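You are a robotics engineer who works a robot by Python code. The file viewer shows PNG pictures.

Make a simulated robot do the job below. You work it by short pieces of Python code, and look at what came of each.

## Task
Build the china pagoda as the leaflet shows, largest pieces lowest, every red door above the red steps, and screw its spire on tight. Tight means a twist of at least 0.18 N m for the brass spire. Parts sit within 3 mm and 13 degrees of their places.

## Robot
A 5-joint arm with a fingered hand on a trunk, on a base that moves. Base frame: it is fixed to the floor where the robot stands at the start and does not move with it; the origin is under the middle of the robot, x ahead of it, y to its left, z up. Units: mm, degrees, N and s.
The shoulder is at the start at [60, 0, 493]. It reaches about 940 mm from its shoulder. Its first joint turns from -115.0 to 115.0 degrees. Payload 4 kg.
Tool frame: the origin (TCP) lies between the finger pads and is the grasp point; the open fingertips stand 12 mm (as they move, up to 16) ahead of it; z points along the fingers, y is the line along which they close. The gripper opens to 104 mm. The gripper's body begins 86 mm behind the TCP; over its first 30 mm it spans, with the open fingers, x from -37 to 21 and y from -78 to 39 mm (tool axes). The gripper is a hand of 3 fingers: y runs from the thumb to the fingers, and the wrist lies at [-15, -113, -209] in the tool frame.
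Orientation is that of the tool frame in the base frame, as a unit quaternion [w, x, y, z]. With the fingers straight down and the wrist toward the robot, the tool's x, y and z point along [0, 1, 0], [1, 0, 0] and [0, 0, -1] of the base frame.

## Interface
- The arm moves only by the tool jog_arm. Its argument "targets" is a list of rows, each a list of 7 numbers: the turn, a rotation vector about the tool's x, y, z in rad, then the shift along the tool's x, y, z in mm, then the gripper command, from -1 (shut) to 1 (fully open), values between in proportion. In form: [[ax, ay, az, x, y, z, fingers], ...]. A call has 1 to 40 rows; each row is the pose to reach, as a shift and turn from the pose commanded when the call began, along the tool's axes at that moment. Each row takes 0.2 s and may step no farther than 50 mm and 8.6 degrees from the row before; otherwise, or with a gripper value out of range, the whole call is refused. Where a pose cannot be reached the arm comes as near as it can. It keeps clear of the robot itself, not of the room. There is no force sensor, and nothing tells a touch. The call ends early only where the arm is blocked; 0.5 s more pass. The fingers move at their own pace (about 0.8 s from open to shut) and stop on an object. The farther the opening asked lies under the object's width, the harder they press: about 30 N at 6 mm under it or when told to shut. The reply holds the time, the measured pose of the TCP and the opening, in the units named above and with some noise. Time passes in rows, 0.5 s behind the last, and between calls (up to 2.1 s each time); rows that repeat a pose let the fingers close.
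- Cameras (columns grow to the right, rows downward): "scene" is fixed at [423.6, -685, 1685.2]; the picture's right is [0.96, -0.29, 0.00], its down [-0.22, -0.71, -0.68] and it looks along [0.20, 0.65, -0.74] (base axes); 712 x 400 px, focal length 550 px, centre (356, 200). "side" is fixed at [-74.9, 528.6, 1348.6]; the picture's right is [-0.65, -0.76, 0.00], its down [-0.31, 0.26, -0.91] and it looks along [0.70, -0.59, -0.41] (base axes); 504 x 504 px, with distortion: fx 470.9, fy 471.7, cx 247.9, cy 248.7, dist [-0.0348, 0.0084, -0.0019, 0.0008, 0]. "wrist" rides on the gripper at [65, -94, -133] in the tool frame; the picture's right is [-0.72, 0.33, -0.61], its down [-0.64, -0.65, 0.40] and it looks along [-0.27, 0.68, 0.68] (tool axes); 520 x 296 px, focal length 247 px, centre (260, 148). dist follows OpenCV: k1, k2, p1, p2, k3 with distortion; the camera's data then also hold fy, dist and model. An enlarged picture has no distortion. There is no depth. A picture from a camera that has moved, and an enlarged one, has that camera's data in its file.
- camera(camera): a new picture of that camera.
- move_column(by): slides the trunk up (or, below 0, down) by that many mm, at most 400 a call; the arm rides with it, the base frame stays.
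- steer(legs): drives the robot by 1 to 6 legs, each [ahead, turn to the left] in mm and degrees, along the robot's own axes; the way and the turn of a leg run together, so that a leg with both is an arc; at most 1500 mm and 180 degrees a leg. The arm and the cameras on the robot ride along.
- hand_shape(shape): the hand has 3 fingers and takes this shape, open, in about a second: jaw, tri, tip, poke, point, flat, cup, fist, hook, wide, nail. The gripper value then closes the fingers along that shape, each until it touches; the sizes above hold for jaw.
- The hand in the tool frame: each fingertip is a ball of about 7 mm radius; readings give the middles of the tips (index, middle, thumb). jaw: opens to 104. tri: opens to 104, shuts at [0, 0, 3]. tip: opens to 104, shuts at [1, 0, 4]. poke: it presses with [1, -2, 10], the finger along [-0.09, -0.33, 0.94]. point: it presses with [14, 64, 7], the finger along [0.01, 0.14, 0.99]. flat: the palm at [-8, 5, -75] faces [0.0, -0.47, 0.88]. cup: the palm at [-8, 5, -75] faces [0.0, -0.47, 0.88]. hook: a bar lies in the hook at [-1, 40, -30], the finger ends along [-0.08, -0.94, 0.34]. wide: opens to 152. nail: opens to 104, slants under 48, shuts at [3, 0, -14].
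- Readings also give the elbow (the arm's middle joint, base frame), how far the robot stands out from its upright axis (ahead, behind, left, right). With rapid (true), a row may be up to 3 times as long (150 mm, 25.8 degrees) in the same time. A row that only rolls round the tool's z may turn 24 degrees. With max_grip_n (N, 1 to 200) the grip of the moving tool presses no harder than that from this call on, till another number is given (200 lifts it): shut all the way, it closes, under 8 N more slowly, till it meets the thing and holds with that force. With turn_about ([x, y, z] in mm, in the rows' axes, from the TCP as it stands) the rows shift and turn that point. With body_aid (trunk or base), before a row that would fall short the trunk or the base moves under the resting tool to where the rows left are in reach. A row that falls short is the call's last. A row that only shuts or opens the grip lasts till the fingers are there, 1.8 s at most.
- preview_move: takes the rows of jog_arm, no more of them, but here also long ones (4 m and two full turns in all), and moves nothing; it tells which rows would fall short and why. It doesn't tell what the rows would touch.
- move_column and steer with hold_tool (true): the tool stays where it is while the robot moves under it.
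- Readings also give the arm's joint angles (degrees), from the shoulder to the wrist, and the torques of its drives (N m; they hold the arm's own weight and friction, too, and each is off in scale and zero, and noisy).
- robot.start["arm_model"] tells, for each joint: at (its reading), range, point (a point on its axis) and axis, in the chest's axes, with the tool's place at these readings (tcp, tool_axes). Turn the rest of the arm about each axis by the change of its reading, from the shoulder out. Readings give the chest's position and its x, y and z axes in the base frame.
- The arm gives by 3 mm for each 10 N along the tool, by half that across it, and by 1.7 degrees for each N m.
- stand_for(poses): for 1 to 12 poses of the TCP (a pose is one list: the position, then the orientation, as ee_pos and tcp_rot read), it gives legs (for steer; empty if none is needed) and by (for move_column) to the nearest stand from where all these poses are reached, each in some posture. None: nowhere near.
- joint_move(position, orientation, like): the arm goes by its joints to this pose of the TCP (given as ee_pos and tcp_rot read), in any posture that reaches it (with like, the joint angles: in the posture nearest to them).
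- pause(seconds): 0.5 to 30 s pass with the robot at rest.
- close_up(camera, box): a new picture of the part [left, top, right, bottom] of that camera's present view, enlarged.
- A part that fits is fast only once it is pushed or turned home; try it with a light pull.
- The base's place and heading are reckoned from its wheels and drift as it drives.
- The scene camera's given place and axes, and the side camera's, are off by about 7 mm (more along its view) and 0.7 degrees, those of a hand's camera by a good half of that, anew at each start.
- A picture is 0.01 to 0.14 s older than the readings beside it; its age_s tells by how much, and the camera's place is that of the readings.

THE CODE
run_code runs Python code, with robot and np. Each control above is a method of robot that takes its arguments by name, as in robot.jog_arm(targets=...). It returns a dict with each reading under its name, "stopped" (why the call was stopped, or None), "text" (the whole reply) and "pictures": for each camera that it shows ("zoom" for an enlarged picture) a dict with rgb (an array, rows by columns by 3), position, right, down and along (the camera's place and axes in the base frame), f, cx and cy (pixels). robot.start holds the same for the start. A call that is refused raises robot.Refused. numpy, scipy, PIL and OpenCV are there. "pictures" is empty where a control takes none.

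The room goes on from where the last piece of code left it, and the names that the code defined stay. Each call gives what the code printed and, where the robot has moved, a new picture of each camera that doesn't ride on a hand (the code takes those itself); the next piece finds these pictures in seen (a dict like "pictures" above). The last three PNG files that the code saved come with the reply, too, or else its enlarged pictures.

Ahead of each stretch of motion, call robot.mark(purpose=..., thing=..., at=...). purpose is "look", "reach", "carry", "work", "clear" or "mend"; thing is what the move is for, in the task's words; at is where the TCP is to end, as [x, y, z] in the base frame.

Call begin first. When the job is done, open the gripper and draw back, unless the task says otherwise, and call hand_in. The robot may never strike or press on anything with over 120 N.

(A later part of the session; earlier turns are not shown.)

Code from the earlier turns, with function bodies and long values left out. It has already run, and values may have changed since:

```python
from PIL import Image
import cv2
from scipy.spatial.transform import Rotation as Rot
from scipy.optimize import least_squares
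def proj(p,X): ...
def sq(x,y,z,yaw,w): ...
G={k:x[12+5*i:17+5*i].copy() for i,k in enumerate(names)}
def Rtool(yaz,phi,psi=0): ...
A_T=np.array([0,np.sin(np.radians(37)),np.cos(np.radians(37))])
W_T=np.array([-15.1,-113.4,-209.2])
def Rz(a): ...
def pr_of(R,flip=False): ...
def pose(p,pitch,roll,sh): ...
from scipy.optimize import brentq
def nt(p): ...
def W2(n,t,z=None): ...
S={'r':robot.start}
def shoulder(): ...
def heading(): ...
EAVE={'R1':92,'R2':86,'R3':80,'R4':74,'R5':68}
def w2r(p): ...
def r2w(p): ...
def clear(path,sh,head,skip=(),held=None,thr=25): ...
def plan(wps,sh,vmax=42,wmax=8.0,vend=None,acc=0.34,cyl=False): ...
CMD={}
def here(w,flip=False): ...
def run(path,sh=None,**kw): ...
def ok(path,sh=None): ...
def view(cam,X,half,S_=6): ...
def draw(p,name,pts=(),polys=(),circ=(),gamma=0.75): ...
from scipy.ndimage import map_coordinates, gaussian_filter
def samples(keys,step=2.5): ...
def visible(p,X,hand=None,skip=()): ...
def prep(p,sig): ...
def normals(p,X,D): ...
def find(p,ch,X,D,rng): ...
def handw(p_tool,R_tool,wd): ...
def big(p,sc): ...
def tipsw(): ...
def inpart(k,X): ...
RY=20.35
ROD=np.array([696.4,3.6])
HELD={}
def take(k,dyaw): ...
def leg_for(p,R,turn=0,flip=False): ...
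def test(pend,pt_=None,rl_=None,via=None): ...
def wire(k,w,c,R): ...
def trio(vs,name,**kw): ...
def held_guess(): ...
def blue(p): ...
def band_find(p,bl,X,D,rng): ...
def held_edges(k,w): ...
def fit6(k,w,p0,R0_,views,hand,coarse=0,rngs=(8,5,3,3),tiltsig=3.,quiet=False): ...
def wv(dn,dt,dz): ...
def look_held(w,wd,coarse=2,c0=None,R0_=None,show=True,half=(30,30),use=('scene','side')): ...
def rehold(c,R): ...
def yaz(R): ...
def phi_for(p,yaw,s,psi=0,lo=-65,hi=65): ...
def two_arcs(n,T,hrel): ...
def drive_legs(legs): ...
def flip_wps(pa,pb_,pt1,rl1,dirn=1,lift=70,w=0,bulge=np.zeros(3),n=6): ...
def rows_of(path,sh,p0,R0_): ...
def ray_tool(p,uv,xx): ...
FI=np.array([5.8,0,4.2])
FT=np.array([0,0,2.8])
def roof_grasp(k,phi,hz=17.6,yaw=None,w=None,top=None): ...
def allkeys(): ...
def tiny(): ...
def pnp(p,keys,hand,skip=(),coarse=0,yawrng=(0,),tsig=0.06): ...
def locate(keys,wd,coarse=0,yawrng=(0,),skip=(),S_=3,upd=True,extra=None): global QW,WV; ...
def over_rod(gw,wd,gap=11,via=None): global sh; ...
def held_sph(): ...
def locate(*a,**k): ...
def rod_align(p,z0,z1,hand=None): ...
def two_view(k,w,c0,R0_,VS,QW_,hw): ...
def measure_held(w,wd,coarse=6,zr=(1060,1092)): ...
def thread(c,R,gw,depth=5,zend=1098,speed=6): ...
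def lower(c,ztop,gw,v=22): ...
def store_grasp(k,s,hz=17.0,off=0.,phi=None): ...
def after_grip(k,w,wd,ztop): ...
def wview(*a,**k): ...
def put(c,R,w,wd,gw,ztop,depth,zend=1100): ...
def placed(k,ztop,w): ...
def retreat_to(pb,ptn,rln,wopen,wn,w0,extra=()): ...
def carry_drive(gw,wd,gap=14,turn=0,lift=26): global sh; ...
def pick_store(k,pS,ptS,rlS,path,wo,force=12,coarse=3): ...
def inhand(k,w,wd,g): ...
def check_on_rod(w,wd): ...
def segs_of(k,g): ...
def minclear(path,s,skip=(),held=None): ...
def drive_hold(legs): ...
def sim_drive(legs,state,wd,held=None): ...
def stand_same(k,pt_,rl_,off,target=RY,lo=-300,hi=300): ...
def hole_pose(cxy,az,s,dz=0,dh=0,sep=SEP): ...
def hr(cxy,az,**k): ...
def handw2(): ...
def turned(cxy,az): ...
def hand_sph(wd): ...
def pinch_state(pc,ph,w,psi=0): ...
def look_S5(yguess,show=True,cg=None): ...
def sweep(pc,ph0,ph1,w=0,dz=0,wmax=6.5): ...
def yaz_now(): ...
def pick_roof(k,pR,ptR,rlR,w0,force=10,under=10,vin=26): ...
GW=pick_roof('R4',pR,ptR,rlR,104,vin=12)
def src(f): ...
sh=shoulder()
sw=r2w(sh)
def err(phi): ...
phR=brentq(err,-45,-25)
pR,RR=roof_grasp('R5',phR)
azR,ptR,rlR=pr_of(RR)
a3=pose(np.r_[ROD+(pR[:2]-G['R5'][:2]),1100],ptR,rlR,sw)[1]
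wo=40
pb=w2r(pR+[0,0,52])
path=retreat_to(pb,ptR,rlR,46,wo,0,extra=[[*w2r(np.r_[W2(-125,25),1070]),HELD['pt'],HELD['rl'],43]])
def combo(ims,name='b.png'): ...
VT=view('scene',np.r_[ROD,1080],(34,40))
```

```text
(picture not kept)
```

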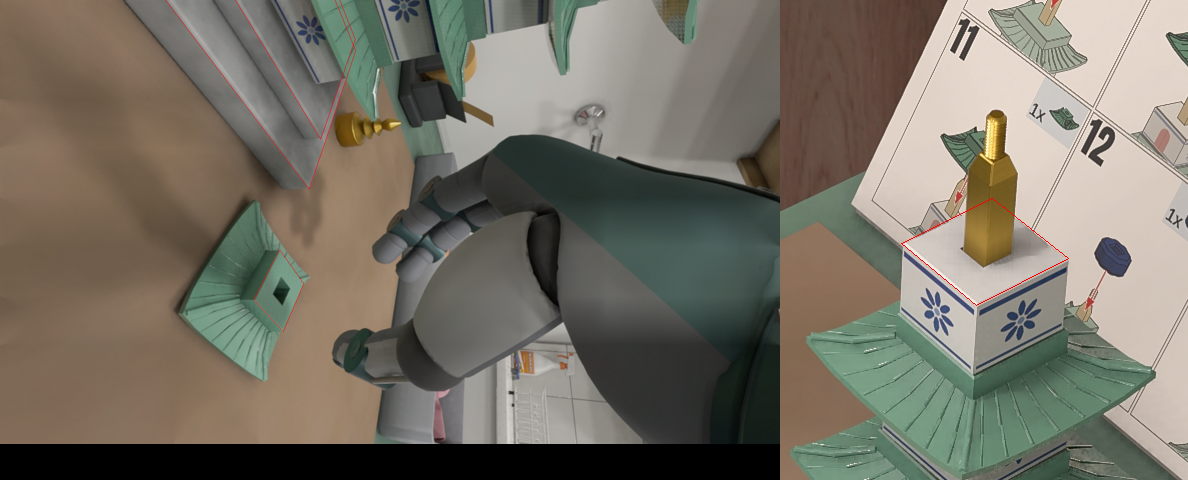

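```python
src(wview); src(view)
ZP1=wview(np.r_[G['P'][:2],856],(42,30)) if True else None
Image.fromarray(ZP1['rgb']).save('sp1.png')
GW=pick_roof('R5',pR,ptR,rlR,wo); print(GW)
```

```text
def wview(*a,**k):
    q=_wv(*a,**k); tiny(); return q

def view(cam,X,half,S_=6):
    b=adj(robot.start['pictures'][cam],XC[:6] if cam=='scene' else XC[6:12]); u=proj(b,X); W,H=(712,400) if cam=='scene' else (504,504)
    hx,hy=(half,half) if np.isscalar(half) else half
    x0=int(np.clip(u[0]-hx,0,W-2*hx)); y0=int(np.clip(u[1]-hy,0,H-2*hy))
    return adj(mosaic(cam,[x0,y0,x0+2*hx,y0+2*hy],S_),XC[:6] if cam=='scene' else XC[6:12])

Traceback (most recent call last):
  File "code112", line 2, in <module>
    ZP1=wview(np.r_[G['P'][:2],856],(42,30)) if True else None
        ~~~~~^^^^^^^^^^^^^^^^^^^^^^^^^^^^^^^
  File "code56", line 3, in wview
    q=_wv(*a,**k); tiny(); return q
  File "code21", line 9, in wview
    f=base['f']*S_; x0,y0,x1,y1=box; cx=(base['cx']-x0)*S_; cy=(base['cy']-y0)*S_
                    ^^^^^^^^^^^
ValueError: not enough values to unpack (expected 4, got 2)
at 289 s; pictures: none, as the robot has not moved
```

```python
def wzoom(X,half,S_=6):
    u=proj(QW,X)/3; hx,hy=half; x0=int(np.clip(u[0]-hx,0,520-2*hx)); y0=int(np.clip(u[1]-hy,0,296-2*hy))
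    q=wview(S_,(x0,y0,x0+2*hx,y0+2*hy))
    for k_ in ('position','right','down','along'): q[k_]=QW[k_]
    return q
ZP1=wzoom(np.r_[G['P'][:2],856],(44,25)); QW_P1=dict(QW)
Image.fromarray(ZP1['rgb']).save('sp1.png')
GW=pick_roof('R5',pR,ptR,rlR,wo); print(GW)
```

```text
rows 5 clear {'R5': (5.2, 4, 0), 'R5e': (3.4, 4, 18), 'mat': (10.3, 4, 18)}
 q min [-41.  53.  84. -16. -44. 558.] max [-41.  58.  86. -13. -44. 565.]
t 290.6 stop None ee [598.1, -101.0, 854.4] w 39.7 q [-41.3, 58.3, 83.8, -16.1, -44.1] tq [-0.46, -21.63, -8.84, -0.93, 0.07] base [-55.6, 311.5, -69.8] chest z 1133.0
pnp {'n': 159, 'med': 0.25, 'inl': 0.95} tool w [ 594.78 -109.23  853.6 ] shift [-1.23  2.92  1.1 ] rot [-0.03 -0.06  0.05] dz 1.0
contacts [[ 19.51   3.17  18.32]
 [-20.97   3.07  18.5 ]]
correct [ 0.73 -3.12 -1.21]
t 291.1 stop None ee [597.3, -105.2, 853.1] w 39.7 q [-41.1, 58.8, 83.2, -15.9, -44.2] tq [0.38, -21.89, -8.11, -0.8, 0.05] base [-55.6, 311.5, -69.8] chest z 1133.0
t 292.5 stop None ee [597.1, -104.9, 853.6] w 24.4 q [-41.1, 58.7, 83.3, -16.1, -44.1] tq [-0.95, -19.9, -7.77, -0.49, 0.11] base [-55.6, 311.5, -69.8] chest z 1133.0
[[5.9, 20.4, 4.3], [-11.0, 14.2, 2.0], [-0.6, -19.8, 1.8]]
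moved [0.27 0.25 0.   0.3  0.  ]
[[ 20.32  -0.32  16.99]
 [ 11.68 -12.23  27.62]
 [-20.45  -0.04  18.49]]
20.0403089256808
at 293 s; pictures: scene, side, sp1.png, a.png
```

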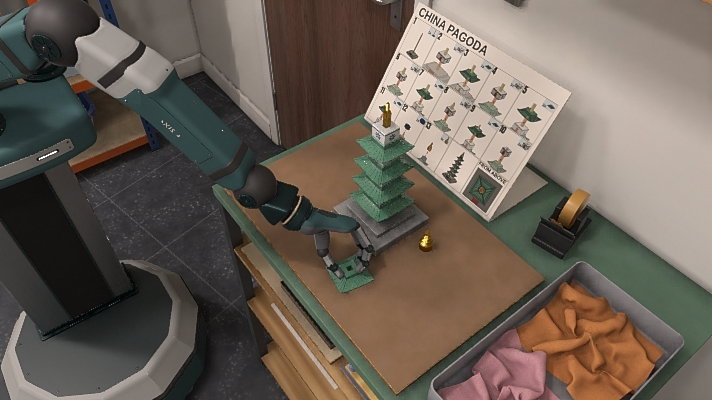

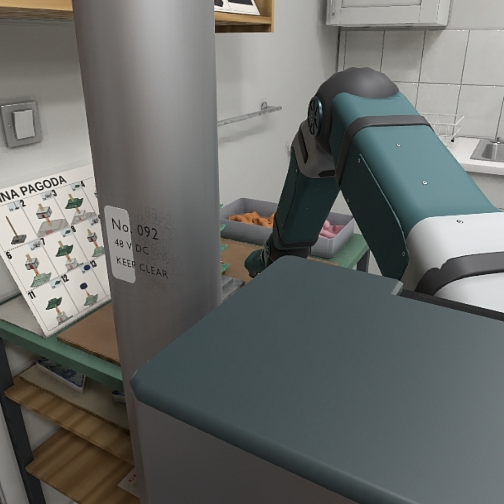

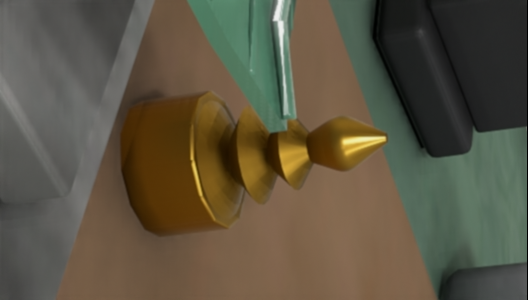

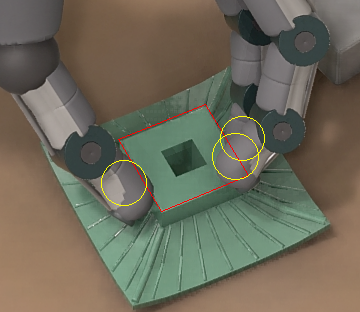

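```python
take('R5',RY-G['R5'][3]); HELD['h']=20
p0=CMD['p'].copy()
path=over_rod(GW,26,via=[[*(p0+[0,0,30]),HELD['pt'],HELD['rl'],GW,16]]); print(ok(path)); print(np.round(path[:,:3],0))
```

```text
held [2.1  0.47 1.85] az -30.114941879234035 -> -19.650716041457944
yaw at rod 21.105754721824173
rows 15 clear {'held-B': (23.9, 0), 'mat': (23.0, 0, 0), 'held-mat': (12.2, 0), 'R4e': (22.0, 5, 5), 'held-rod': (11.8, 14), 'rod': (23.0, 13, 0)}
 q min [-52.  34.  64. -15. -44. 559.] max [-41.  57.  86.  23. -44. 629.]
every row is in reach
True
[[ 597. -106.  866.]
 [ 597. -106.  881.]
 [ 598. -105.  903.]
 [ 601. -102.  936.]
 [ 606.  -96.  970.]
 [ 611.  -89. 1004.]
 [ 616.  -84. 1039.]
 [ 619.  -80. 1074.]
 [ 623.  -76. 1109.]
 [ 629.  -68. 1142.]
 [ 642.  -53. 1155.]
 [ 658.  -34. 1158.]
 [ 673.  -15. 1160.]
 [ 688.    2. 1161.]
 [ 695.   11. 1161.]]
at 293 s; pictures: scene, side
```

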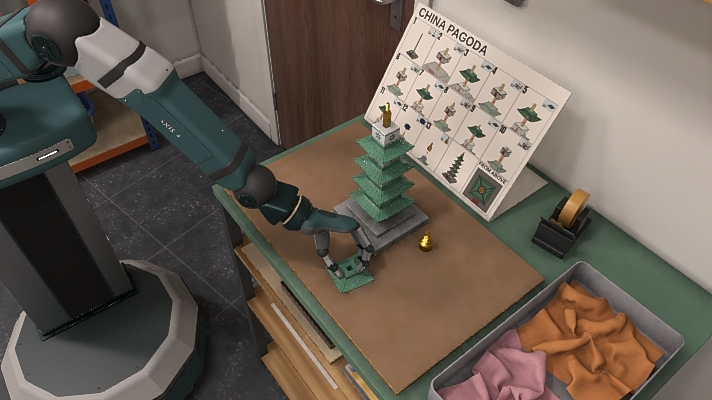

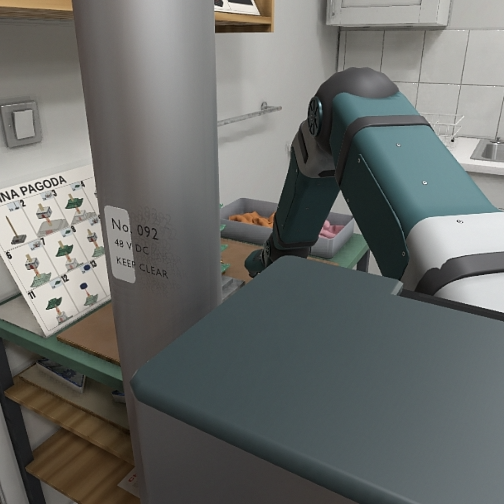

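```python
robot.mark(purpose='carry',thing='fifth roof',at=[float(v) for v in w2r(np.r_[ROD,1098])])
run(path); c,R=measure_held(30,26,coarse=4,zr=(1082,1102)); print(c)
```

```text
t 296.1 stop None ee [696.7, 9.7, 1160.0] w 20.2 q [-52.2, 39.8, 62.8, 23.3, -44.2] tq [-0.47, -21.81, -12.55, -1.02, 0.06] base [-55.6, 311.5, -69.8] chest z 1132.9
pnp {'n': 85, 'med': 0.5, 'inl': 0.74} tool w [ 699.57   -2.63 1158.37] shift [ 3.27 -5.01 -1.28] rot [ 0.02  0.01 -0.49] dz 2.3
 rod edges [ 0.16 -0.19]
 rod edges [0.25 0.  ]
fit6 n [54] med 0.07 top z 1155.6 nt [ 0.72 -4.56] lean nt [1.51 1.9 ] yaw 19.82
fit6 n [65] med 0.30 top z 1154.4 nt [ 0.28 -1.64] lean nt [0.72 0.41] yaw 21.88
 two views: nt [-0.57 -2.58] z [1156.53 1155.31] lean [1.11 1.16] yaw 20.85
 tips in part [[ 19.97  -1.68  -2.  ]
 [ 12.56 -14.74   7.07]
 [-20.7   -1.88  -1.84]]
[ 696.76    0.98 1155.92]
at 296 s; pictures: scene, side, a.png
```

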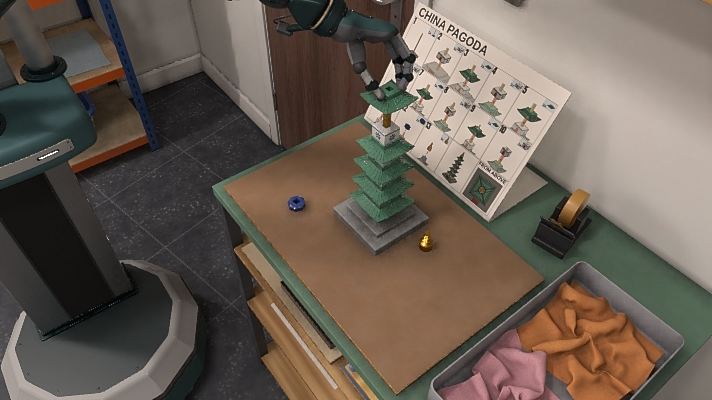

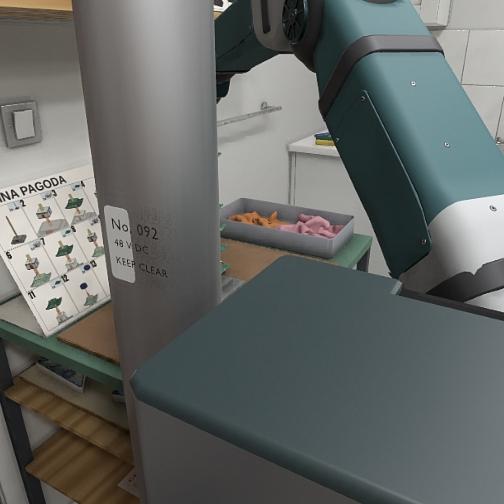

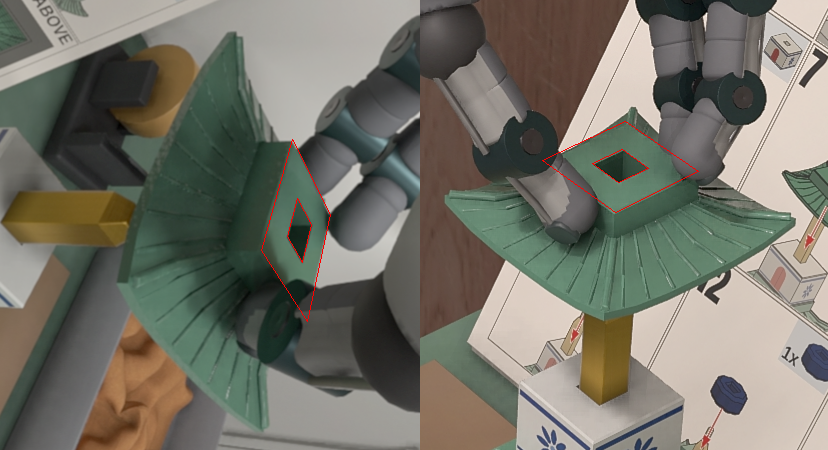

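```python
c[2]=1156.6; res_=put(c,R,30,26,GW,1096.0,8,zend=1112); print(res_)
```

```text
shift [1.03 2.24]
t 298.2 stop None ee [694.9, 12.5, 1116.0] w 20.9 q [-52.4, 41.1, 68.0, 16.9, -44.1] tq [-0.52, -20.82, -12.12, -0.85, 0.1] base [-55.5, 311.5, -69.8] chest z 1132.9
pnp {'n': 39, 'med': 0.05, 'inl': 1.0} tool w [ 699.      1.2  1113.65] shift [-0.76  1.37 -0.12] rot [0.   0.01 0.33] dz 2.4
 hand off [-0.12  1.72]
 expected z 1112.0 wrist z,yaw [1110.93   20.77] scene z,yaw [1110.78   22.75]
t 299.3 stop None ee [695.1, 13.0, 1101.8] w 21.6 q [-52.4, 41.7, 69.4, 14.8, -44.1] tq [-2.06, -19.95, -9.63, -0.31, 0.19] base [-55.5, 311.5, -69.8] chest z 1133.0
pnp {'n': 54, 'med': 0.23, 'inl': 0.94} tool w [ 699.23    0.95 1098.93] shift [-0.53  1.13  0.1 ] rot [-0.01 -0.    0.34] dz 2.2
 hand off [0.01 1.42]
 expected z 1096.0 wrist z,yaw [1096.52   18.17] scene z,yaw [1096.19   21.95]
(array([ 696.93,    3.43, 1096.52]), array([[ 0.93, -0.36,  0.01],
       [ 0.36,  0.93,  0.03],
       [-0.02, -0.02,  1.  ]]))
at 299 s; pictures: scene, side, a.png
```

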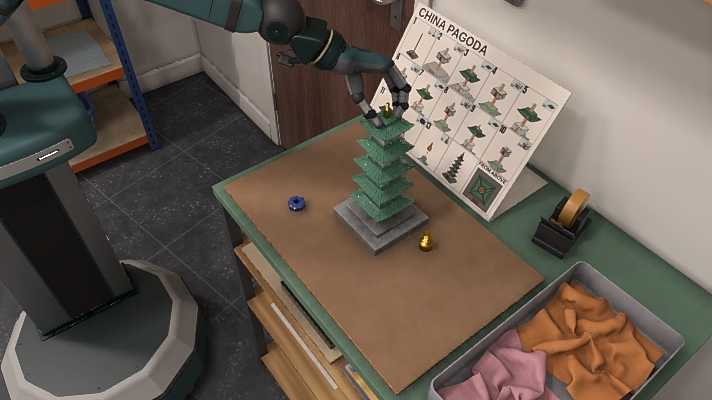

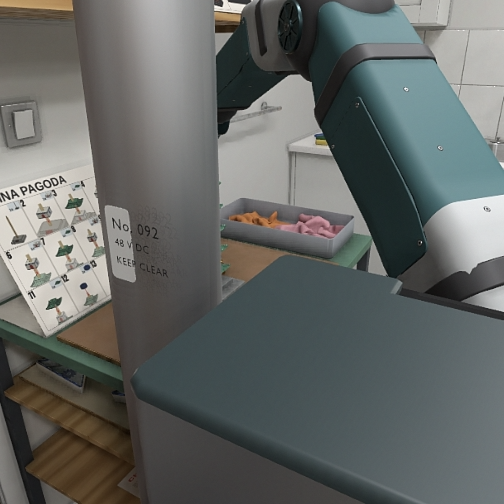

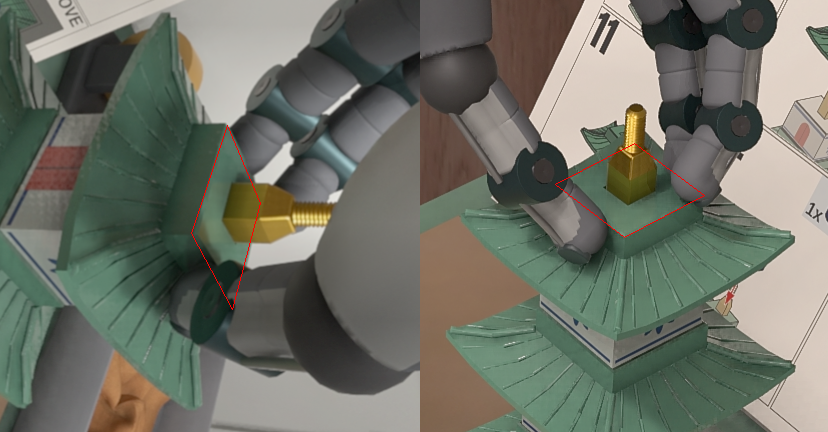

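```python
placed('R5',1096.2,30)
VL=view('scene',G['L'][:3]-[0,0,6],(18,16))
b=big(VL,3)
g=G['L']
i1=draw(b,None,gamma=0.5); i2=draw(b,None,polys=[sq(*g[:4],13.2)],gamma=0.5)
combo([i1,i2],'b.png')
p=robot.close_up(camera='scene',box=[410,130,520,225])['pictures']['zoom']; Image.fromarray(p['rgb']).save('c.png')
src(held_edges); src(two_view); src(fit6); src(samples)
```

```text
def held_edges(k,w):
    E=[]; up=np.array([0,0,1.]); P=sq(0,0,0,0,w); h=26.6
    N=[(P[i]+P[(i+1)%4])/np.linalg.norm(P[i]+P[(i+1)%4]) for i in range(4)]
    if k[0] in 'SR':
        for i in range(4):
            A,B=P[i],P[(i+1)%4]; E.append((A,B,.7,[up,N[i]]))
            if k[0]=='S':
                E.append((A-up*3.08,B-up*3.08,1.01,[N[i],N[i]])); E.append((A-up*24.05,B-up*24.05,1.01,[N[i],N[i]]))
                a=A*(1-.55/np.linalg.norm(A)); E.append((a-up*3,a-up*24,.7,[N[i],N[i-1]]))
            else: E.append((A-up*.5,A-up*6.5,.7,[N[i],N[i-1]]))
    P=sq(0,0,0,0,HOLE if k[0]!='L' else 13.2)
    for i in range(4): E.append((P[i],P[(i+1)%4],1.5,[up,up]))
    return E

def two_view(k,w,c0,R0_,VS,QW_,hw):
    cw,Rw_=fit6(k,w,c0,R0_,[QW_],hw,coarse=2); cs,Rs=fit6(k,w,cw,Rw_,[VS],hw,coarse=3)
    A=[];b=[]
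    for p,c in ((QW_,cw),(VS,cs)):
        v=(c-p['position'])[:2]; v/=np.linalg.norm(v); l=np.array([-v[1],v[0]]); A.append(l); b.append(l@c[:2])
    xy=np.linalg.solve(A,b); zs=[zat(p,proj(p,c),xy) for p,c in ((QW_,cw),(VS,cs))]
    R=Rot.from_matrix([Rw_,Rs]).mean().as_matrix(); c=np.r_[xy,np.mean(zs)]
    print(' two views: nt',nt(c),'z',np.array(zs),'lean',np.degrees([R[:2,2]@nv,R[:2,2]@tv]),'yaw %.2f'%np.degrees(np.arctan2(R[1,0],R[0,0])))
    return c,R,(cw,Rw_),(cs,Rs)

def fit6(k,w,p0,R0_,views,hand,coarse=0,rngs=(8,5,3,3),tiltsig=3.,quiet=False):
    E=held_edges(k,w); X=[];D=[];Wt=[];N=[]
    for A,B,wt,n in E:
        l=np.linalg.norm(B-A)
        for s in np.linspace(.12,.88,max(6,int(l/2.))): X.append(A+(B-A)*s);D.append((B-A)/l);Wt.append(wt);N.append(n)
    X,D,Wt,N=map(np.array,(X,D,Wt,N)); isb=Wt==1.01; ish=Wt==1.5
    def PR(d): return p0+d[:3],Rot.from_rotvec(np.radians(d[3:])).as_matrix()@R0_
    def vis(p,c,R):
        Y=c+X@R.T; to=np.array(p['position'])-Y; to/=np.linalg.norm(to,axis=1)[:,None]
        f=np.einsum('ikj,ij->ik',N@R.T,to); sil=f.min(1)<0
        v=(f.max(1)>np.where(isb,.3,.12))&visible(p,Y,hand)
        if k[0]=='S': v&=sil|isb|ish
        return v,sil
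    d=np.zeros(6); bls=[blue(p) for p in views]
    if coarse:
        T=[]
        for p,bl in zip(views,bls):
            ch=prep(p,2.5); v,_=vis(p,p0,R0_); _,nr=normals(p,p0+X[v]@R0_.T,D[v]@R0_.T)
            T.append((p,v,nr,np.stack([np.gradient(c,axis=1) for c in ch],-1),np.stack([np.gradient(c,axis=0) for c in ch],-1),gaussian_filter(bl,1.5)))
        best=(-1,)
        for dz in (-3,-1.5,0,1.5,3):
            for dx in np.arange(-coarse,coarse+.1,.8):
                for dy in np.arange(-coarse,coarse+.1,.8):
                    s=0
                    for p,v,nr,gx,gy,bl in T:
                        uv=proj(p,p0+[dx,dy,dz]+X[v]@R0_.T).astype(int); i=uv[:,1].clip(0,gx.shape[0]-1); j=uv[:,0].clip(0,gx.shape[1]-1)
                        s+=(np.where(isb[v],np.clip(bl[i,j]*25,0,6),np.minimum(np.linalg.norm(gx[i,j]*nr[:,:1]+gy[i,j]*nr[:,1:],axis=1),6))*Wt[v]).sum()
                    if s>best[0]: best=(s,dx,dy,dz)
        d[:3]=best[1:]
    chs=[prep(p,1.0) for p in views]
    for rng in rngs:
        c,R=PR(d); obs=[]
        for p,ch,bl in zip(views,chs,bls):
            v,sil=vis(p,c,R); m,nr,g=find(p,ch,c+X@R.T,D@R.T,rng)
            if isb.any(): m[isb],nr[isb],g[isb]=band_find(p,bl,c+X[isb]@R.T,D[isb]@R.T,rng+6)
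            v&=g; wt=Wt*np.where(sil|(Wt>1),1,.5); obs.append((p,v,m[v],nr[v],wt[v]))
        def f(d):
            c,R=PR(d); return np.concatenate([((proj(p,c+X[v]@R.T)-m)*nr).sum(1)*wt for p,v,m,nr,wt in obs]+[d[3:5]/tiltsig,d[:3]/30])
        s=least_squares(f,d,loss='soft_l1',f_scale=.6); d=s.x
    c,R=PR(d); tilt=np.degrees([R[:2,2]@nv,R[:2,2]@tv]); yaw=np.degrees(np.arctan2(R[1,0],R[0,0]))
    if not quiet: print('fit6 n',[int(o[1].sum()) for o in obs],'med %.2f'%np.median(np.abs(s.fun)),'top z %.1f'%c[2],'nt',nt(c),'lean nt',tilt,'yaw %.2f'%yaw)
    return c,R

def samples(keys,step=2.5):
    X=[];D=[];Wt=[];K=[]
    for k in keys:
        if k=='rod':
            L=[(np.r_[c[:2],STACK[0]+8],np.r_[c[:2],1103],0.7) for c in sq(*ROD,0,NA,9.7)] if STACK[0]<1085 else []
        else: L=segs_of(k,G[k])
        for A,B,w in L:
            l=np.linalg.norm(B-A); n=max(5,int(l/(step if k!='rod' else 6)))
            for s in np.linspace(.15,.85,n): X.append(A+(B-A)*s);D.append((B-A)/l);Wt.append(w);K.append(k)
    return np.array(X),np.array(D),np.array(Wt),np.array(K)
at 299 s; pictures: b.png, c.png
```

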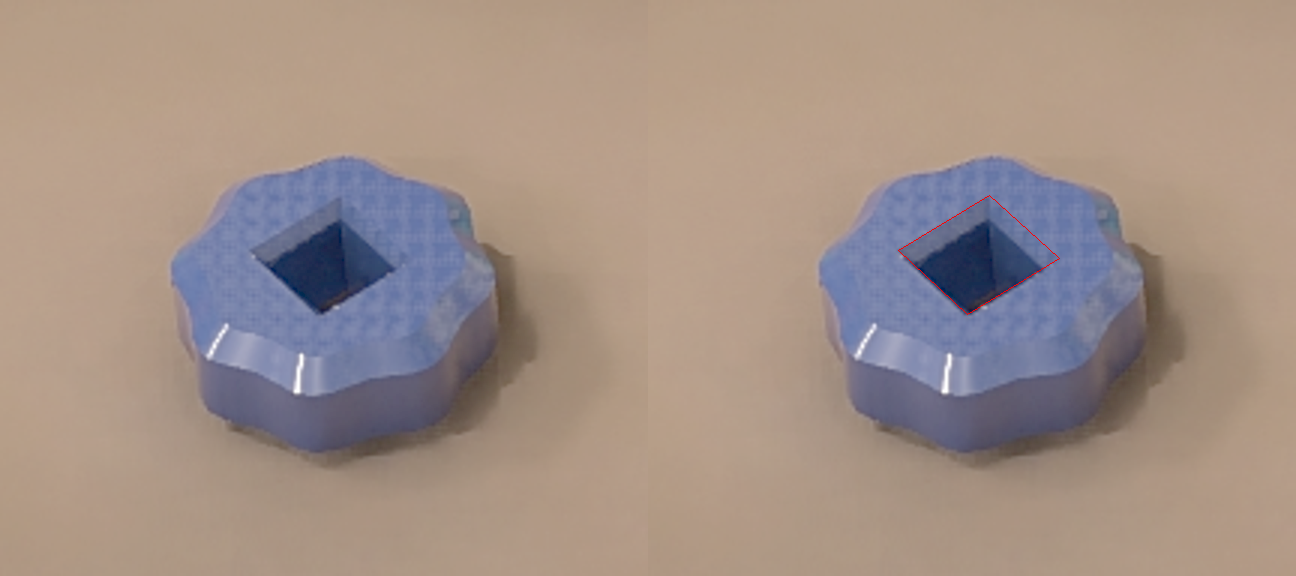

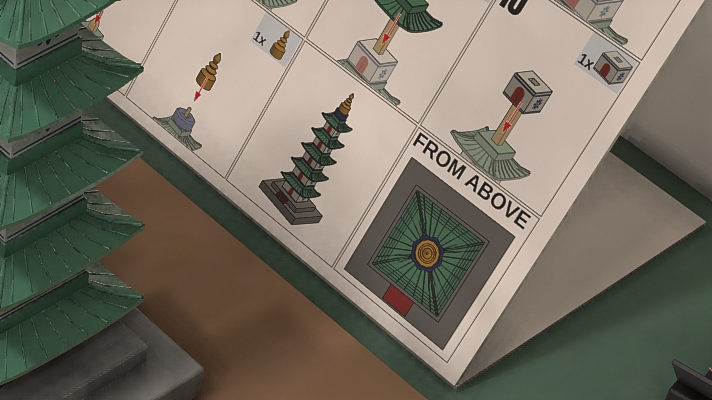

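```python
print(A_T,W_T,FI,FT)
def ringpts(c,R,r0,a,z,n=96):
    th=np.linspace(0,2*np.pi,n,endpoint=False); r=r0+a*np.cos(8*th)
    return c+np.stack([r*np.cos(th),r*np.sin(th),np.full(n,z)],1)@R.T
def ringpolys(c,R): return [ringpts(c,R,14.2,.65,0),ringpts(c,R,16.6,.75,-2.8),ringpts(c,R,16.6,.75,-12.5),c+sq(0,0,0,0,13.2)@R.T]
g=G['L']; combo([draw(b,None,polys=ringpolys(g[:3],Rz(g[3])),gamma=0.5)],'b.png')
sh=shoulder(); sw=r2w(sh)
def errL(phi):
    p,R=roof_grasp('L',phi,hz=9.5,w=34.5); az,pt,rl=pr_of(R); return (pose(p,pt,rl,sw)[1]-az+180)%360-180
phL=brentq(errL,-55,-25); pL,RL=roof_grasp('L',phL,hz=9.5,w=34.5); azL,ptL,rlL=pr_of(RL); print(phL,pL,azL,ptL,rlL)
a3=pose(np.r_[ROD+(pL[:2]-G['L'][:2]),1100],ptL,rlL,sw)[1]; print('yaw at rod',G['L'][3]+a3-azL)
wo=45
pb=w2r(pL+[0,0,50]); p0=CMD['p'].copy(); pt,rl=HELD['pt'],HELD['rl']
W=[[*p0,pt,rl,40],[*(p0+wv(0,9,20)),pt,rl,40,18],[*(p0+wv(-30,55,25)),pt,rl,42],[*w2r(np.r_[W2(-105,120),1030]),ptL,rlL,wo],[*pb,ptL,rlL,wo]]
path=np.vstack([[*p0,pt,rl,36],[*p0,pt,rl,40],plan(W,sh)]); clear(path,sh,heading(),thr=30); print(np.round(path,0))
```

```text
[0.  0.6 0.8] [ -15.1 -113.4 -209.2] [5.8 0.  4.2] [0.  0.  2.8]
-37.199861613795576 [539.83  85.16 844.72] -16.2811100499688 34.89422644934976 -47.16811133459022
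yaw at rod 21.875854637616044
rows 14 clear {'S5': (12.6, 0, 18), 'R5': (0.8, 0, 18), 'R5e': (3.3, 1, 18), 'rod': (10.8, 0, 18)}
 q min [-55.  21.  69. -32. -47. 417.] max [-52.  41. 119.  16. -44. 613.]
[[ 695.   13. 1101.   36.  -44.   36.]
 [ 695.   13. 1101.   36.  -44.   40.]
 [ 694.   17. 1113.   36.  -44.   40.]
 [ 687.   27. 1123.   36.  -44.   40.]
 [ 664.   43. 1126.   36.  -44.   41.]
 [ 630.   60. 1123.   36.  -44.   43.]
 [ 599.   72. 1103.   36.  -45.   44.]
 [ 572.   81. 1075.   35.  -46.   44.]
 [ 552.   87. 1042.   35.  -47.   45.]
 [ 543.   90. 1004.   35.  -47.   45.]
 [ 537.   92.  965.   35.  -47.   45.]
 [ 534.   93.  930.   35.  -47.   45.]
 [ 533.   93.  907.   35.  -47.   45.]
 [ 533.   93.  897.   35.  -47.   45.]]
at 299 s; pictures: b.png
```

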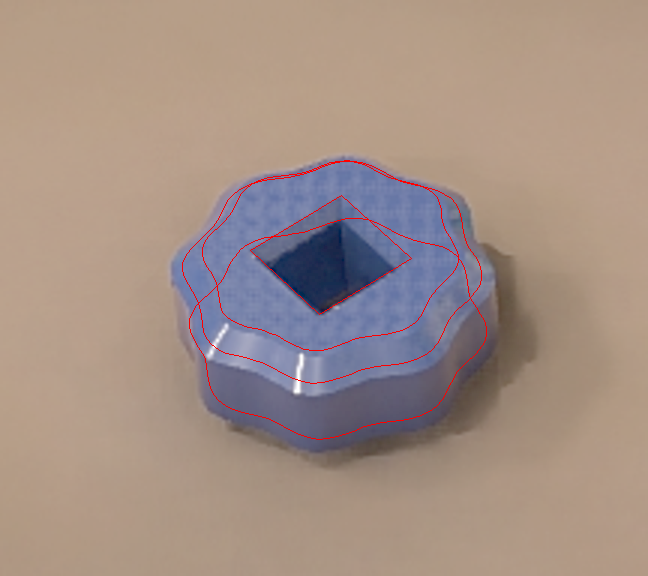

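```python
def ringpolys(c,R): return [ringpts(c,R,14.8,.7,0),ringpts(c,R,17.6,.85,-3),ringpts(c,R,17.6,.85,-12.6),c+sq(0,0,0,0,13.2)@R.T]
G['L'][4]=36.5; wo=47
pL,RL=roof_grasp('L',phL,hz=9.5); azL,ptL,rlL=pr_of(RL)
pb=w2r(pL+[0,0,50])+[2.5,-1,0]
W=[[*p0,pt,rl,41],[*(p0+wv(0,8,20)),pt,rl,41,18],[*(p0+wv(-30,55,25)),pt,rl,43],[*w2r(np.r_[W2(-105,120),1030]),ptL,rlL,wo],[*pb,ptL,rlL,wo]]
path=np.vstack([[*p0,pt,rl,37],[*p0,pt,rl,41],plan(W,sh)]); clear(path,sh,heading(),thr=30)
if ok(path):
    robot.mark(purpose='clear',thing='fifth roof',at=[float(v) for v in p0]); run(path[:2])
    robot.mark(purpose='reach',thing='blue ring',at=[float(v) for v in w2r(pL)]); run(path[2:])
    locate(allkeys(),wo,coarse=6,yawrng=(-.6,0,.6)); print(inpart('L',tipsw()))
    g=G['L']; ZL=wzoom(g[:3]-[0,0,7],(40,40))
    combo([draw(QW,None,polys=[sq(*G['B']),sq(*G['U']),sq(*G['S1'])]+ringpolys(g[:3],Rz(g[3]))).resize((843,480)),draw(ZL,None,polys=ringpolys(g[:3],Rz(g[3])),gamma=.55)])
    p=robot.close_up(camera='scene',box=[355,85,474,152])['pictures']['zoom']; Image.fromarray(p['rgb']).save('c.png')
```

```text
rows 14 clear {'S5': (12.7, 0, 18), 'R5': (1.3, 0, 18), 'R5e': (3.2, 1, 18), 'rod': (11.0, 4, 9)}
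 q min [-55.  21.  69. -32. -47. 420.] max [-52.  41. 118.  16. -44. 613.]
every row is in reach
t 300.8 stop None ee [695.4, 13.5, 1100.0] w 40.8 q [-52.4, 41.8, 69.4, 14.8, -44.1] tq [-0.03, -21.0, -11.43, -0.99, 0.06] base [-55.6, 311.5, -69.8] chest z 1133.0
t 303.6 stop None ee [535.2, 91.9, 896.9] w 46.1 q [-55.3, 39.3, 117.4, -31.6, -47.5] tq [-0.4, -16.73, -6.76, -1.04, 0.1] base [-55.6, 311.5, -69.8] chest z 1133.0
pnp {'n': 75, 'med': 0.15, 'inl': 0.99} tool w [541.05  85.71 894.68] shift [-1.27  1.62 -0.04] rot [-0.    0.   -0.11] dz 2.3
[[ 30.59  -0.48  59.7 ]
 [ 30.13 -14.24  71.15]
 [-29.56   0.61  58.13]]
at 304 s; pictures: scene, side, a.png, b.png, c.png
```

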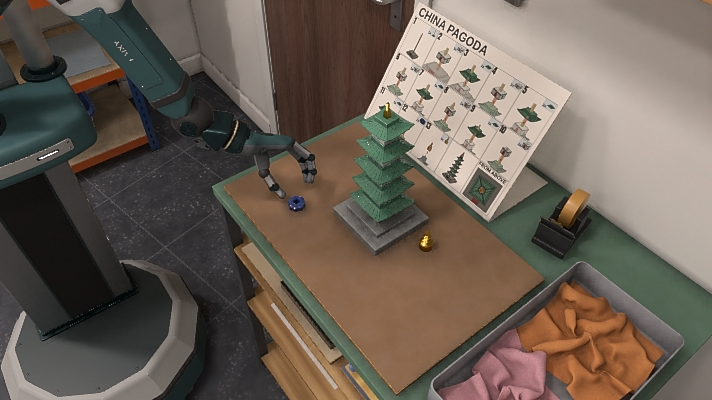

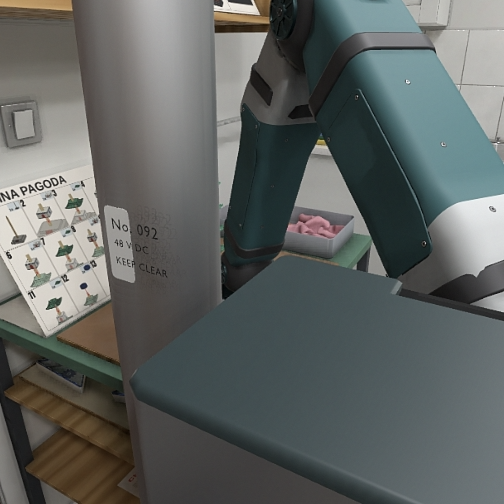

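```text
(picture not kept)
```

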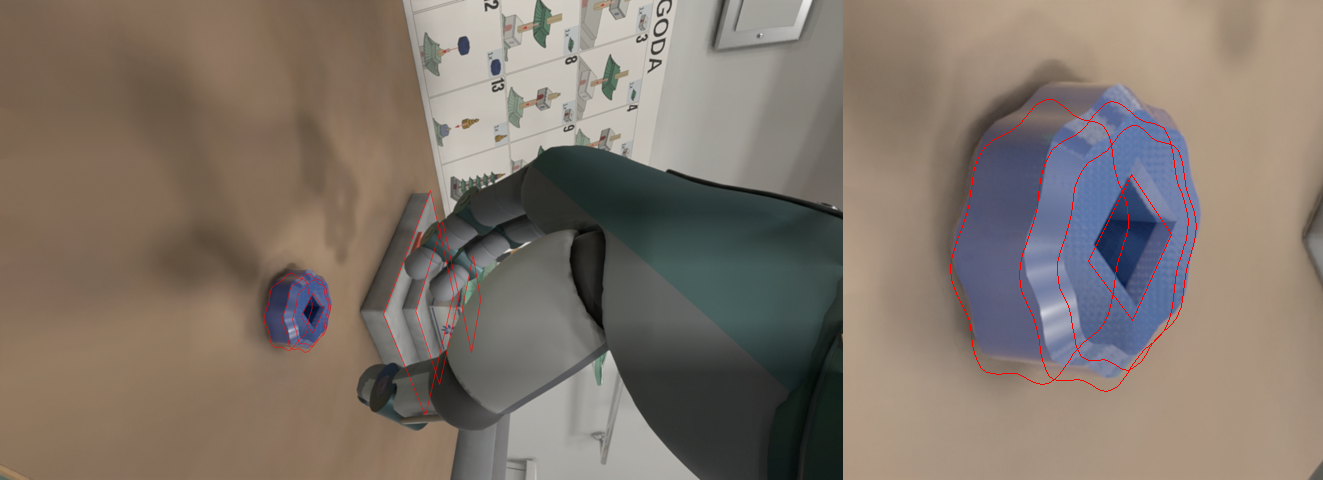

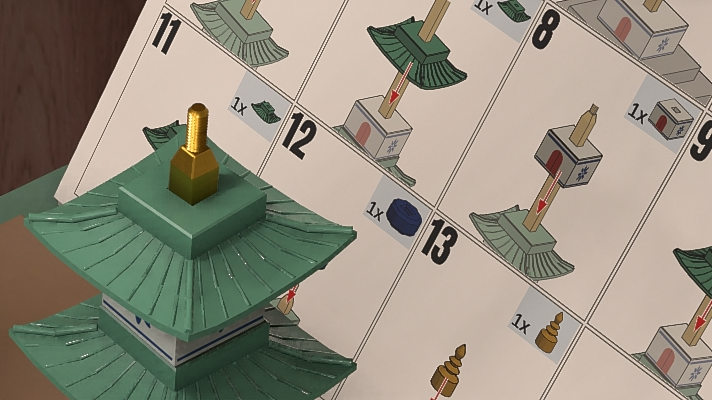

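```python
from scipy.optimize import minimize
def bluemask(p):
    a=gaussian_filter(p['rgb'].astype(float),(1,1,0)); return np.clip(((a[...,2]-a[...,0])/(a.sum(2)+20)+0.02)/0.05,0,1)
def ringsil(p,c,R,prm=(14.8,17.6,.85,3,15.6)):
    rt,rw,a,ch,h=prm; m=np.zeros(p['rgb'].shape[:2],np.uint8)
    L=[proj(p,ringpts(c,R,r,a*r/rw,z,64)) for r,z in ((rt,0),(rw,-ch),(rw,-h+ch),(rt,-h))]
    fx=lambda u:np.round((u-.5)*16).astype(np.int32)
    for A in L: cv2.fillPoly(m,[fx(A)],255,cv2.LINE_AA,4)
    for A,B in zip(L,L[1:]):
        for i in range(64): cv2.fillConvexPoly(m,fx(np.array([A[i],A[i-1],B[i-1],B[i]])),255,cv2.LINE_8,4)
    return m/255.
def handmask(p,hs,grow=1.15):
    m=np.zeros(p['rgb'].shape[:2],np.uint8)
    for s_ in hs:
        d=np.linalg.norm(s_[:3]-p['position'])
        if (s_[:3]-p['position'])@np.array(p['along'])>15:
            u=proj(p,s_[:3]); cv2.circle(m,(int(u[0]),int(u[1])),int(s_[3]*grow*p['f']/d),1,-1)
    return m
def fit_ring(views,c0,R0_,free=(0,1),hs=None):
    M=[bluemask(p) for p in views]; Wt=[1-(handmask(p,hs) if hs is not None else 0*m) for p,m in zip(views,M)]; free=list(free)
    def PR(z):
        d=np.zeros(6); d[free]=z; return c0+d[:3],Rot.from_rotvec(np.radians(d[3:])).as_matrix()@R0_
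    def f(z):
        c,R=PR(z); return sum((np.abs(ringsil(p,c,R)-m)*w).sum()*(np.linalg.norm(c0-p['position'])/p['f'])**2 for p,m,w in zip(views,M,Wt))
    n=len(free); s=minimize(f,np.zeros(n),method='Nelder-Mead',options=dict(initial_simplex=np.vstack([np.zeros(n),np.eye(n)*1.5]),xatol=.05,fatol=.05))
    c,R=PR(s.x); print('ring fit',np.round(s.x,2),'cost %.1f'%s.fun,'nt',nt(c),'z %.1f'%c[2]); return c,R
g=G['L']; VL=view('scene',g[:3]-[0,0,6],(18,16))
cs,Rs_=fit_ring([VL],g[:3],Rz(g[3]),(0,1,5)); cw,Rw_=fit_ring([ZL],g[:3],Rz(g[3]),(0,1,5))
combo([draw(big(VL,2),None,polys=ringpolys(cs,Rs_),gamma=.55),draw(ZL,None,polys=ringpolys(cw,Rw_),gamma=.55),Image.fromarray((bluemask(ZL)*255).astype(np.uint8)).convert('RGB')])
```

```text
ring fit [-0.34 -0.27 -0.16] cost 91.1 nt [-118.27  131.07] z 846.0
ring fit [ 1.52  1.16 -1.32] cost 75.3 nt [-116.03  131.77] z 846.0
at 304 s; pictures: b.png
```

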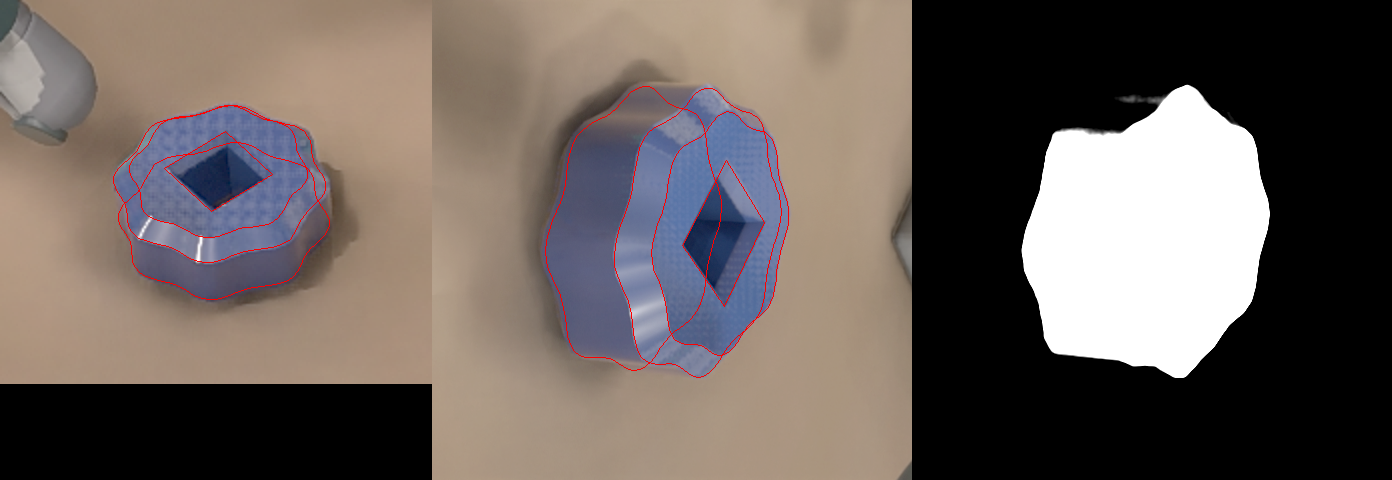

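```python
G['L'][:2]=cw[:2]; G['L'][3]=24.0
phL=brentq(lambda ph:(lambda p,R:(pose(p,*pr_of(R)[1:],r2w(sh))[1]-pr_of(R)[0]+180)%360-180)(*roof_grasp('L',ph,hz=9.6)),-55,-25)
pL,RL=roof_grasp('L',phL,hz=9.6); azL,ptL,rlL=pr_of(RL); pg=w2r(pL)
path=plan([here(wo),[*(pg+[0,0,16]),ptL,rlL,wo,24],[*pg,ptL,rlL,wo,9]],sh); clear(path,sh,heading(),thr=12); run(path)
locate(allkeys(),wo); g=G['L']; ZL=wzoom(g[:3]-[0,0,7],(44,44)); hw=handw(S['pw'],S['Rw'],wo)
cw2,Rw2=fit_ring([ZL],g[:3],Rz(g[3]),(0,1),hs=hw); G['L'][:2]=cw2[:2]
F=np.array([FI+[0,23.5,0],FT-[0,23.5,0]]); print(inpart('L',S['pw']+F@S['Rw'].T)); print(inpart('L',tipsw()))
VL=view('scene',g[:3]-[0,0,2],(30,26))
combo([draw(ZL,None,polys=ringpolys(cw2,Rw2),gamma=.55,circ=tipsw()),draw(VL,None,polys=ringpolys(cs,Rs_),circ=tipsw()+(cs-cw2),gamma=.6)])
```

```text
rows 5 clear {'L': (4.7, 4, 9), 'mat': (2.6, 4, 18)}
 q min [-55.  41. 115. -37. -47. 425.] max [-55.  47. 117. -33. -47. 435.]
t 304.9 stop None ee [536.6, 92.8, 846.9] w 46.1 q [-55.3, 47.0, 114.7, -36.3, -46.8] tq [0.6, -18.1, -5.48, -0.85, 0.02] base [-55.6, 311.5, -69.8] chest z 1133.0
pnp {'n': 0, 'med': nan, 'inl': nan} tool w [541.38  86.29 844.82] shift [ 0.  0. -0.] rot [0. 0. 0.] dz 2.3
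ring fit [ 1.54 -2.5 ] cost 81.7 nt [-115.46  128.88] z 846.0
[[ 23.3    2.97   9.58]
 [-24.08   2.95   9.63]]
[[ 28.89   2.56   9.83]
 [ 28.48 -11.32  21.15]
 [-31.27   3.43   8.27]]
at 305 s; pictures: scene, side, a.png, b.png
```

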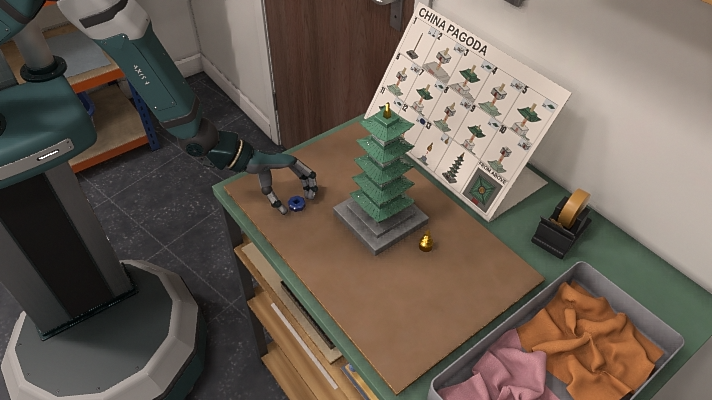

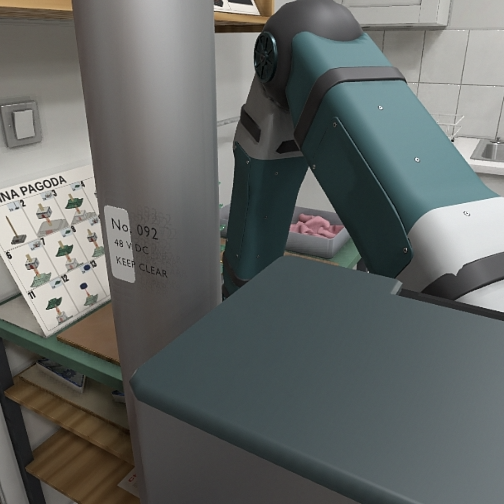

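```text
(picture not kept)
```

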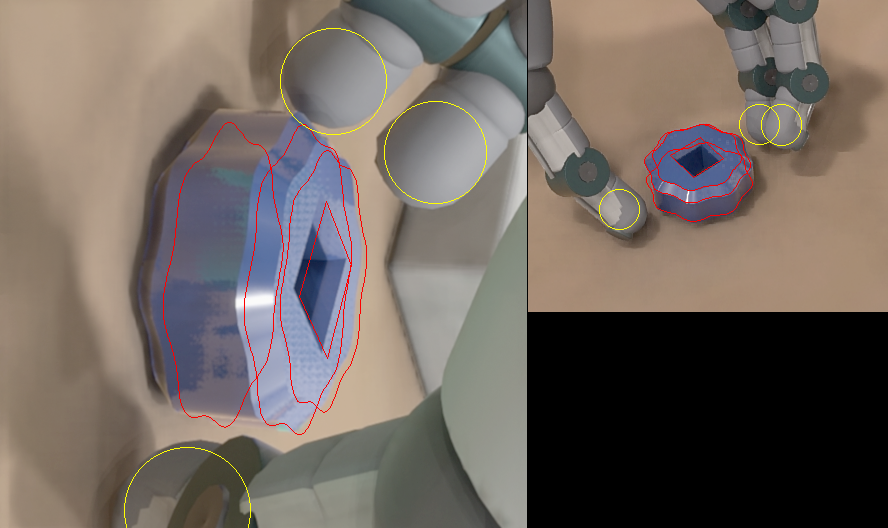

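```python
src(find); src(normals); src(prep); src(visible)
def fit_ring_e(views,c0,R0_,free=(0,1),hs=None,rngs=(12,8,5,3),tiltsig=3.):
    X=[];D=[];N1=[];N2=[];Wt=[]; n=64; up=np.array([0,0,1.])
    prof=[(14.8,0),(17.6,-3),(17.6,-12.6),(14.8,-15.6)]
    for j,(r,z) in enumerate(prof):
        P=ringpts(np.zeros(3),np.eye(3),r,.85*r/17.6,z,n); T=np.roll(P,-1,0)-np.roll(P,1,0); T/=np.linalg.norm(T,axis=1)[:,None]; o=np.cross(T,up)
        nn=[np.tile(up,(n,1)),(o+up)/1.414,o,(o-up)/1.414,np.tile(-up,(n,1))]
        X+=list(P);D+=list(T);N1+=list(nn[j]);N2+=list(nn[j+1]);Wt+=[[.7,1,.7,.5][j]]*n
    P=sq(0,0,0,0,13.2)
    for i in range(4):
        for s_ in np.linspace(.15,.85,8): X.append(P[i]+(P[(i+1)%4]-P[i])*s_);D.append((P[(i+1)%4]-P[i])/13.2);N1.append(up);N2.append(up);Wt.append(1.3)
    X,D,N1,N2,Wt=map(np.array,(X,D,N1,N2,Wt)); free=list(free); z=np.zeros(len(free)); chs=[prep(p,1.2) for p in views]
    def PR(z):
        d=np.zeros(6); d[free]=z; return c0+d[:3],Rot.from_rotvec(np.radians(d[3:])).as_matrix()@R0_,d
    for rng in rngs:
        c,R,_=PR(z); obs=[]
        for p,ch in zip(views,chs):
            Y=c+X@R.T; to=np.array(p['position'])-Y; to/=np.linalg.norm(to,axis=1)[:,None]
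            v=np.maximum((N1@R.T*to).sum(1),(N2@R.T*to).sum(1))>.15
            if hs is not None:
                u=proj(p,Y).astype(int); hm=handmask(p,hs[np.linalg.norm(hs[:,:3]-p['position'],axis=1)<np.linalg.norm(c-p['position'])+5],1.05); v&=hm[u[:,1].clip(0,hm.shape[0]-1),u[:,0].clip(0,hm.shape[1]-1)]==0
            sc=p['f']/np.linalg.norm(c-p['position'])/8
            m,nr,g_=find(p,ch,Y,D@R.T,max(3,int(rng*sc))); v&=g_; obs.append((p,v,m[v],nr[v],1/sc))
        def f(z):
            c,R,d=PR(z); return np.concatenate([((proj(p,c+X[v]@R.T)-m)*nr).sum(1)*Wt[v]*k_ for p,v,m,nr,k_ in obs]+[d[3:5]/tiltsig,d[:3]/30])
        s=least_squares(f,z,loss='soft_l1',f_scale=.8); z=s.x
    c,R,d=PR(z); print('ring edges n',[int(o[1].sum()) for o in obs],'med %.2f'%np.median(np.abs(s.fun)),'d',np.round(d,2),'nt',nt(c),'z %.1f'%c[2],'yaw %.1f'%np.degrees(np.arctan2(R[1,0],R[0,0]))); return c,R
cw3,Rw3=fit_ring_e([ZL],cw,Rz(24),(0,1,2,5),hs=hw)
combo([draw(ZL,None,polys=ringpolys(cw,Rz(24)),gamma=.55),draw(ZL,None,polys=ringpolys(cw3,Rw3),gamma=.55)])
```

```text
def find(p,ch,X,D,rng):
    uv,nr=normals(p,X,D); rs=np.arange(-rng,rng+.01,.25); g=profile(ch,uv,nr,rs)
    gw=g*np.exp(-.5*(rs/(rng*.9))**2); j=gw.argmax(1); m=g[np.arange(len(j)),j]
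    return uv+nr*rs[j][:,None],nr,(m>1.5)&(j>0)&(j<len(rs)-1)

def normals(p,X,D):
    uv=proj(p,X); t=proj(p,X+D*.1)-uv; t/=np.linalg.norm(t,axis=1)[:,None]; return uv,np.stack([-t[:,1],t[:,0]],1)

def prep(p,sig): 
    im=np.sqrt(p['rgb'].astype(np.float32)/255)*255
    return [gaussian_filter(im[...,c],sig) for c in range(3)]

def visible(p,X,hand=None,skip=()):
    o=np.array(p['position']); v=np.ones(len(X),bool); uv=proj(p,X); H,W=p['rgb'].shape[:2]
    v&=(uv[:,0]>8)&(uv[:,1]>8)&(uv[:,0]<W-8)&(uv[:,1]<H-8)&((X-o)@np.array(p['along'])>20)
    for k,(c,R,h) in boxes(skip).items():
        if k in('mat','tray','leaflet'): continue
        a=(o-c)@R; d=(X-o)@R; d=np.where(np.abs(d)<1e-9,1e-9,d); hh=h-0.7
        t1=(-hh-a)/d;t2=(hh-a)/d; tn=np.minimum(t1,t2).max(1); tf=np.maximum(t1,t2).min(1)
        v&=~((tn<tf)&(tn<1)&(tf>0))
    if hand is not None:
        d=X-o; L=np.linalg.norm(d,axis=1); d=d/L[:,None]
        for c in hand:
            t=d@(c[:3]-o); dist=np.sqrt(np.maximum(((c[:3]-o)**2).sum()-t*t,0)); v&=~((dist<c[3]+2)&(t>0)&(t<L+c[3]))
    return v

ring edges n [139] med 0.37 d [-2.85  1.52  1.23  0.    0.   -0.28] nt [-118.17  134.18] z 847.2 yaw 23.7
at 305 s; pictures: b.png
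```

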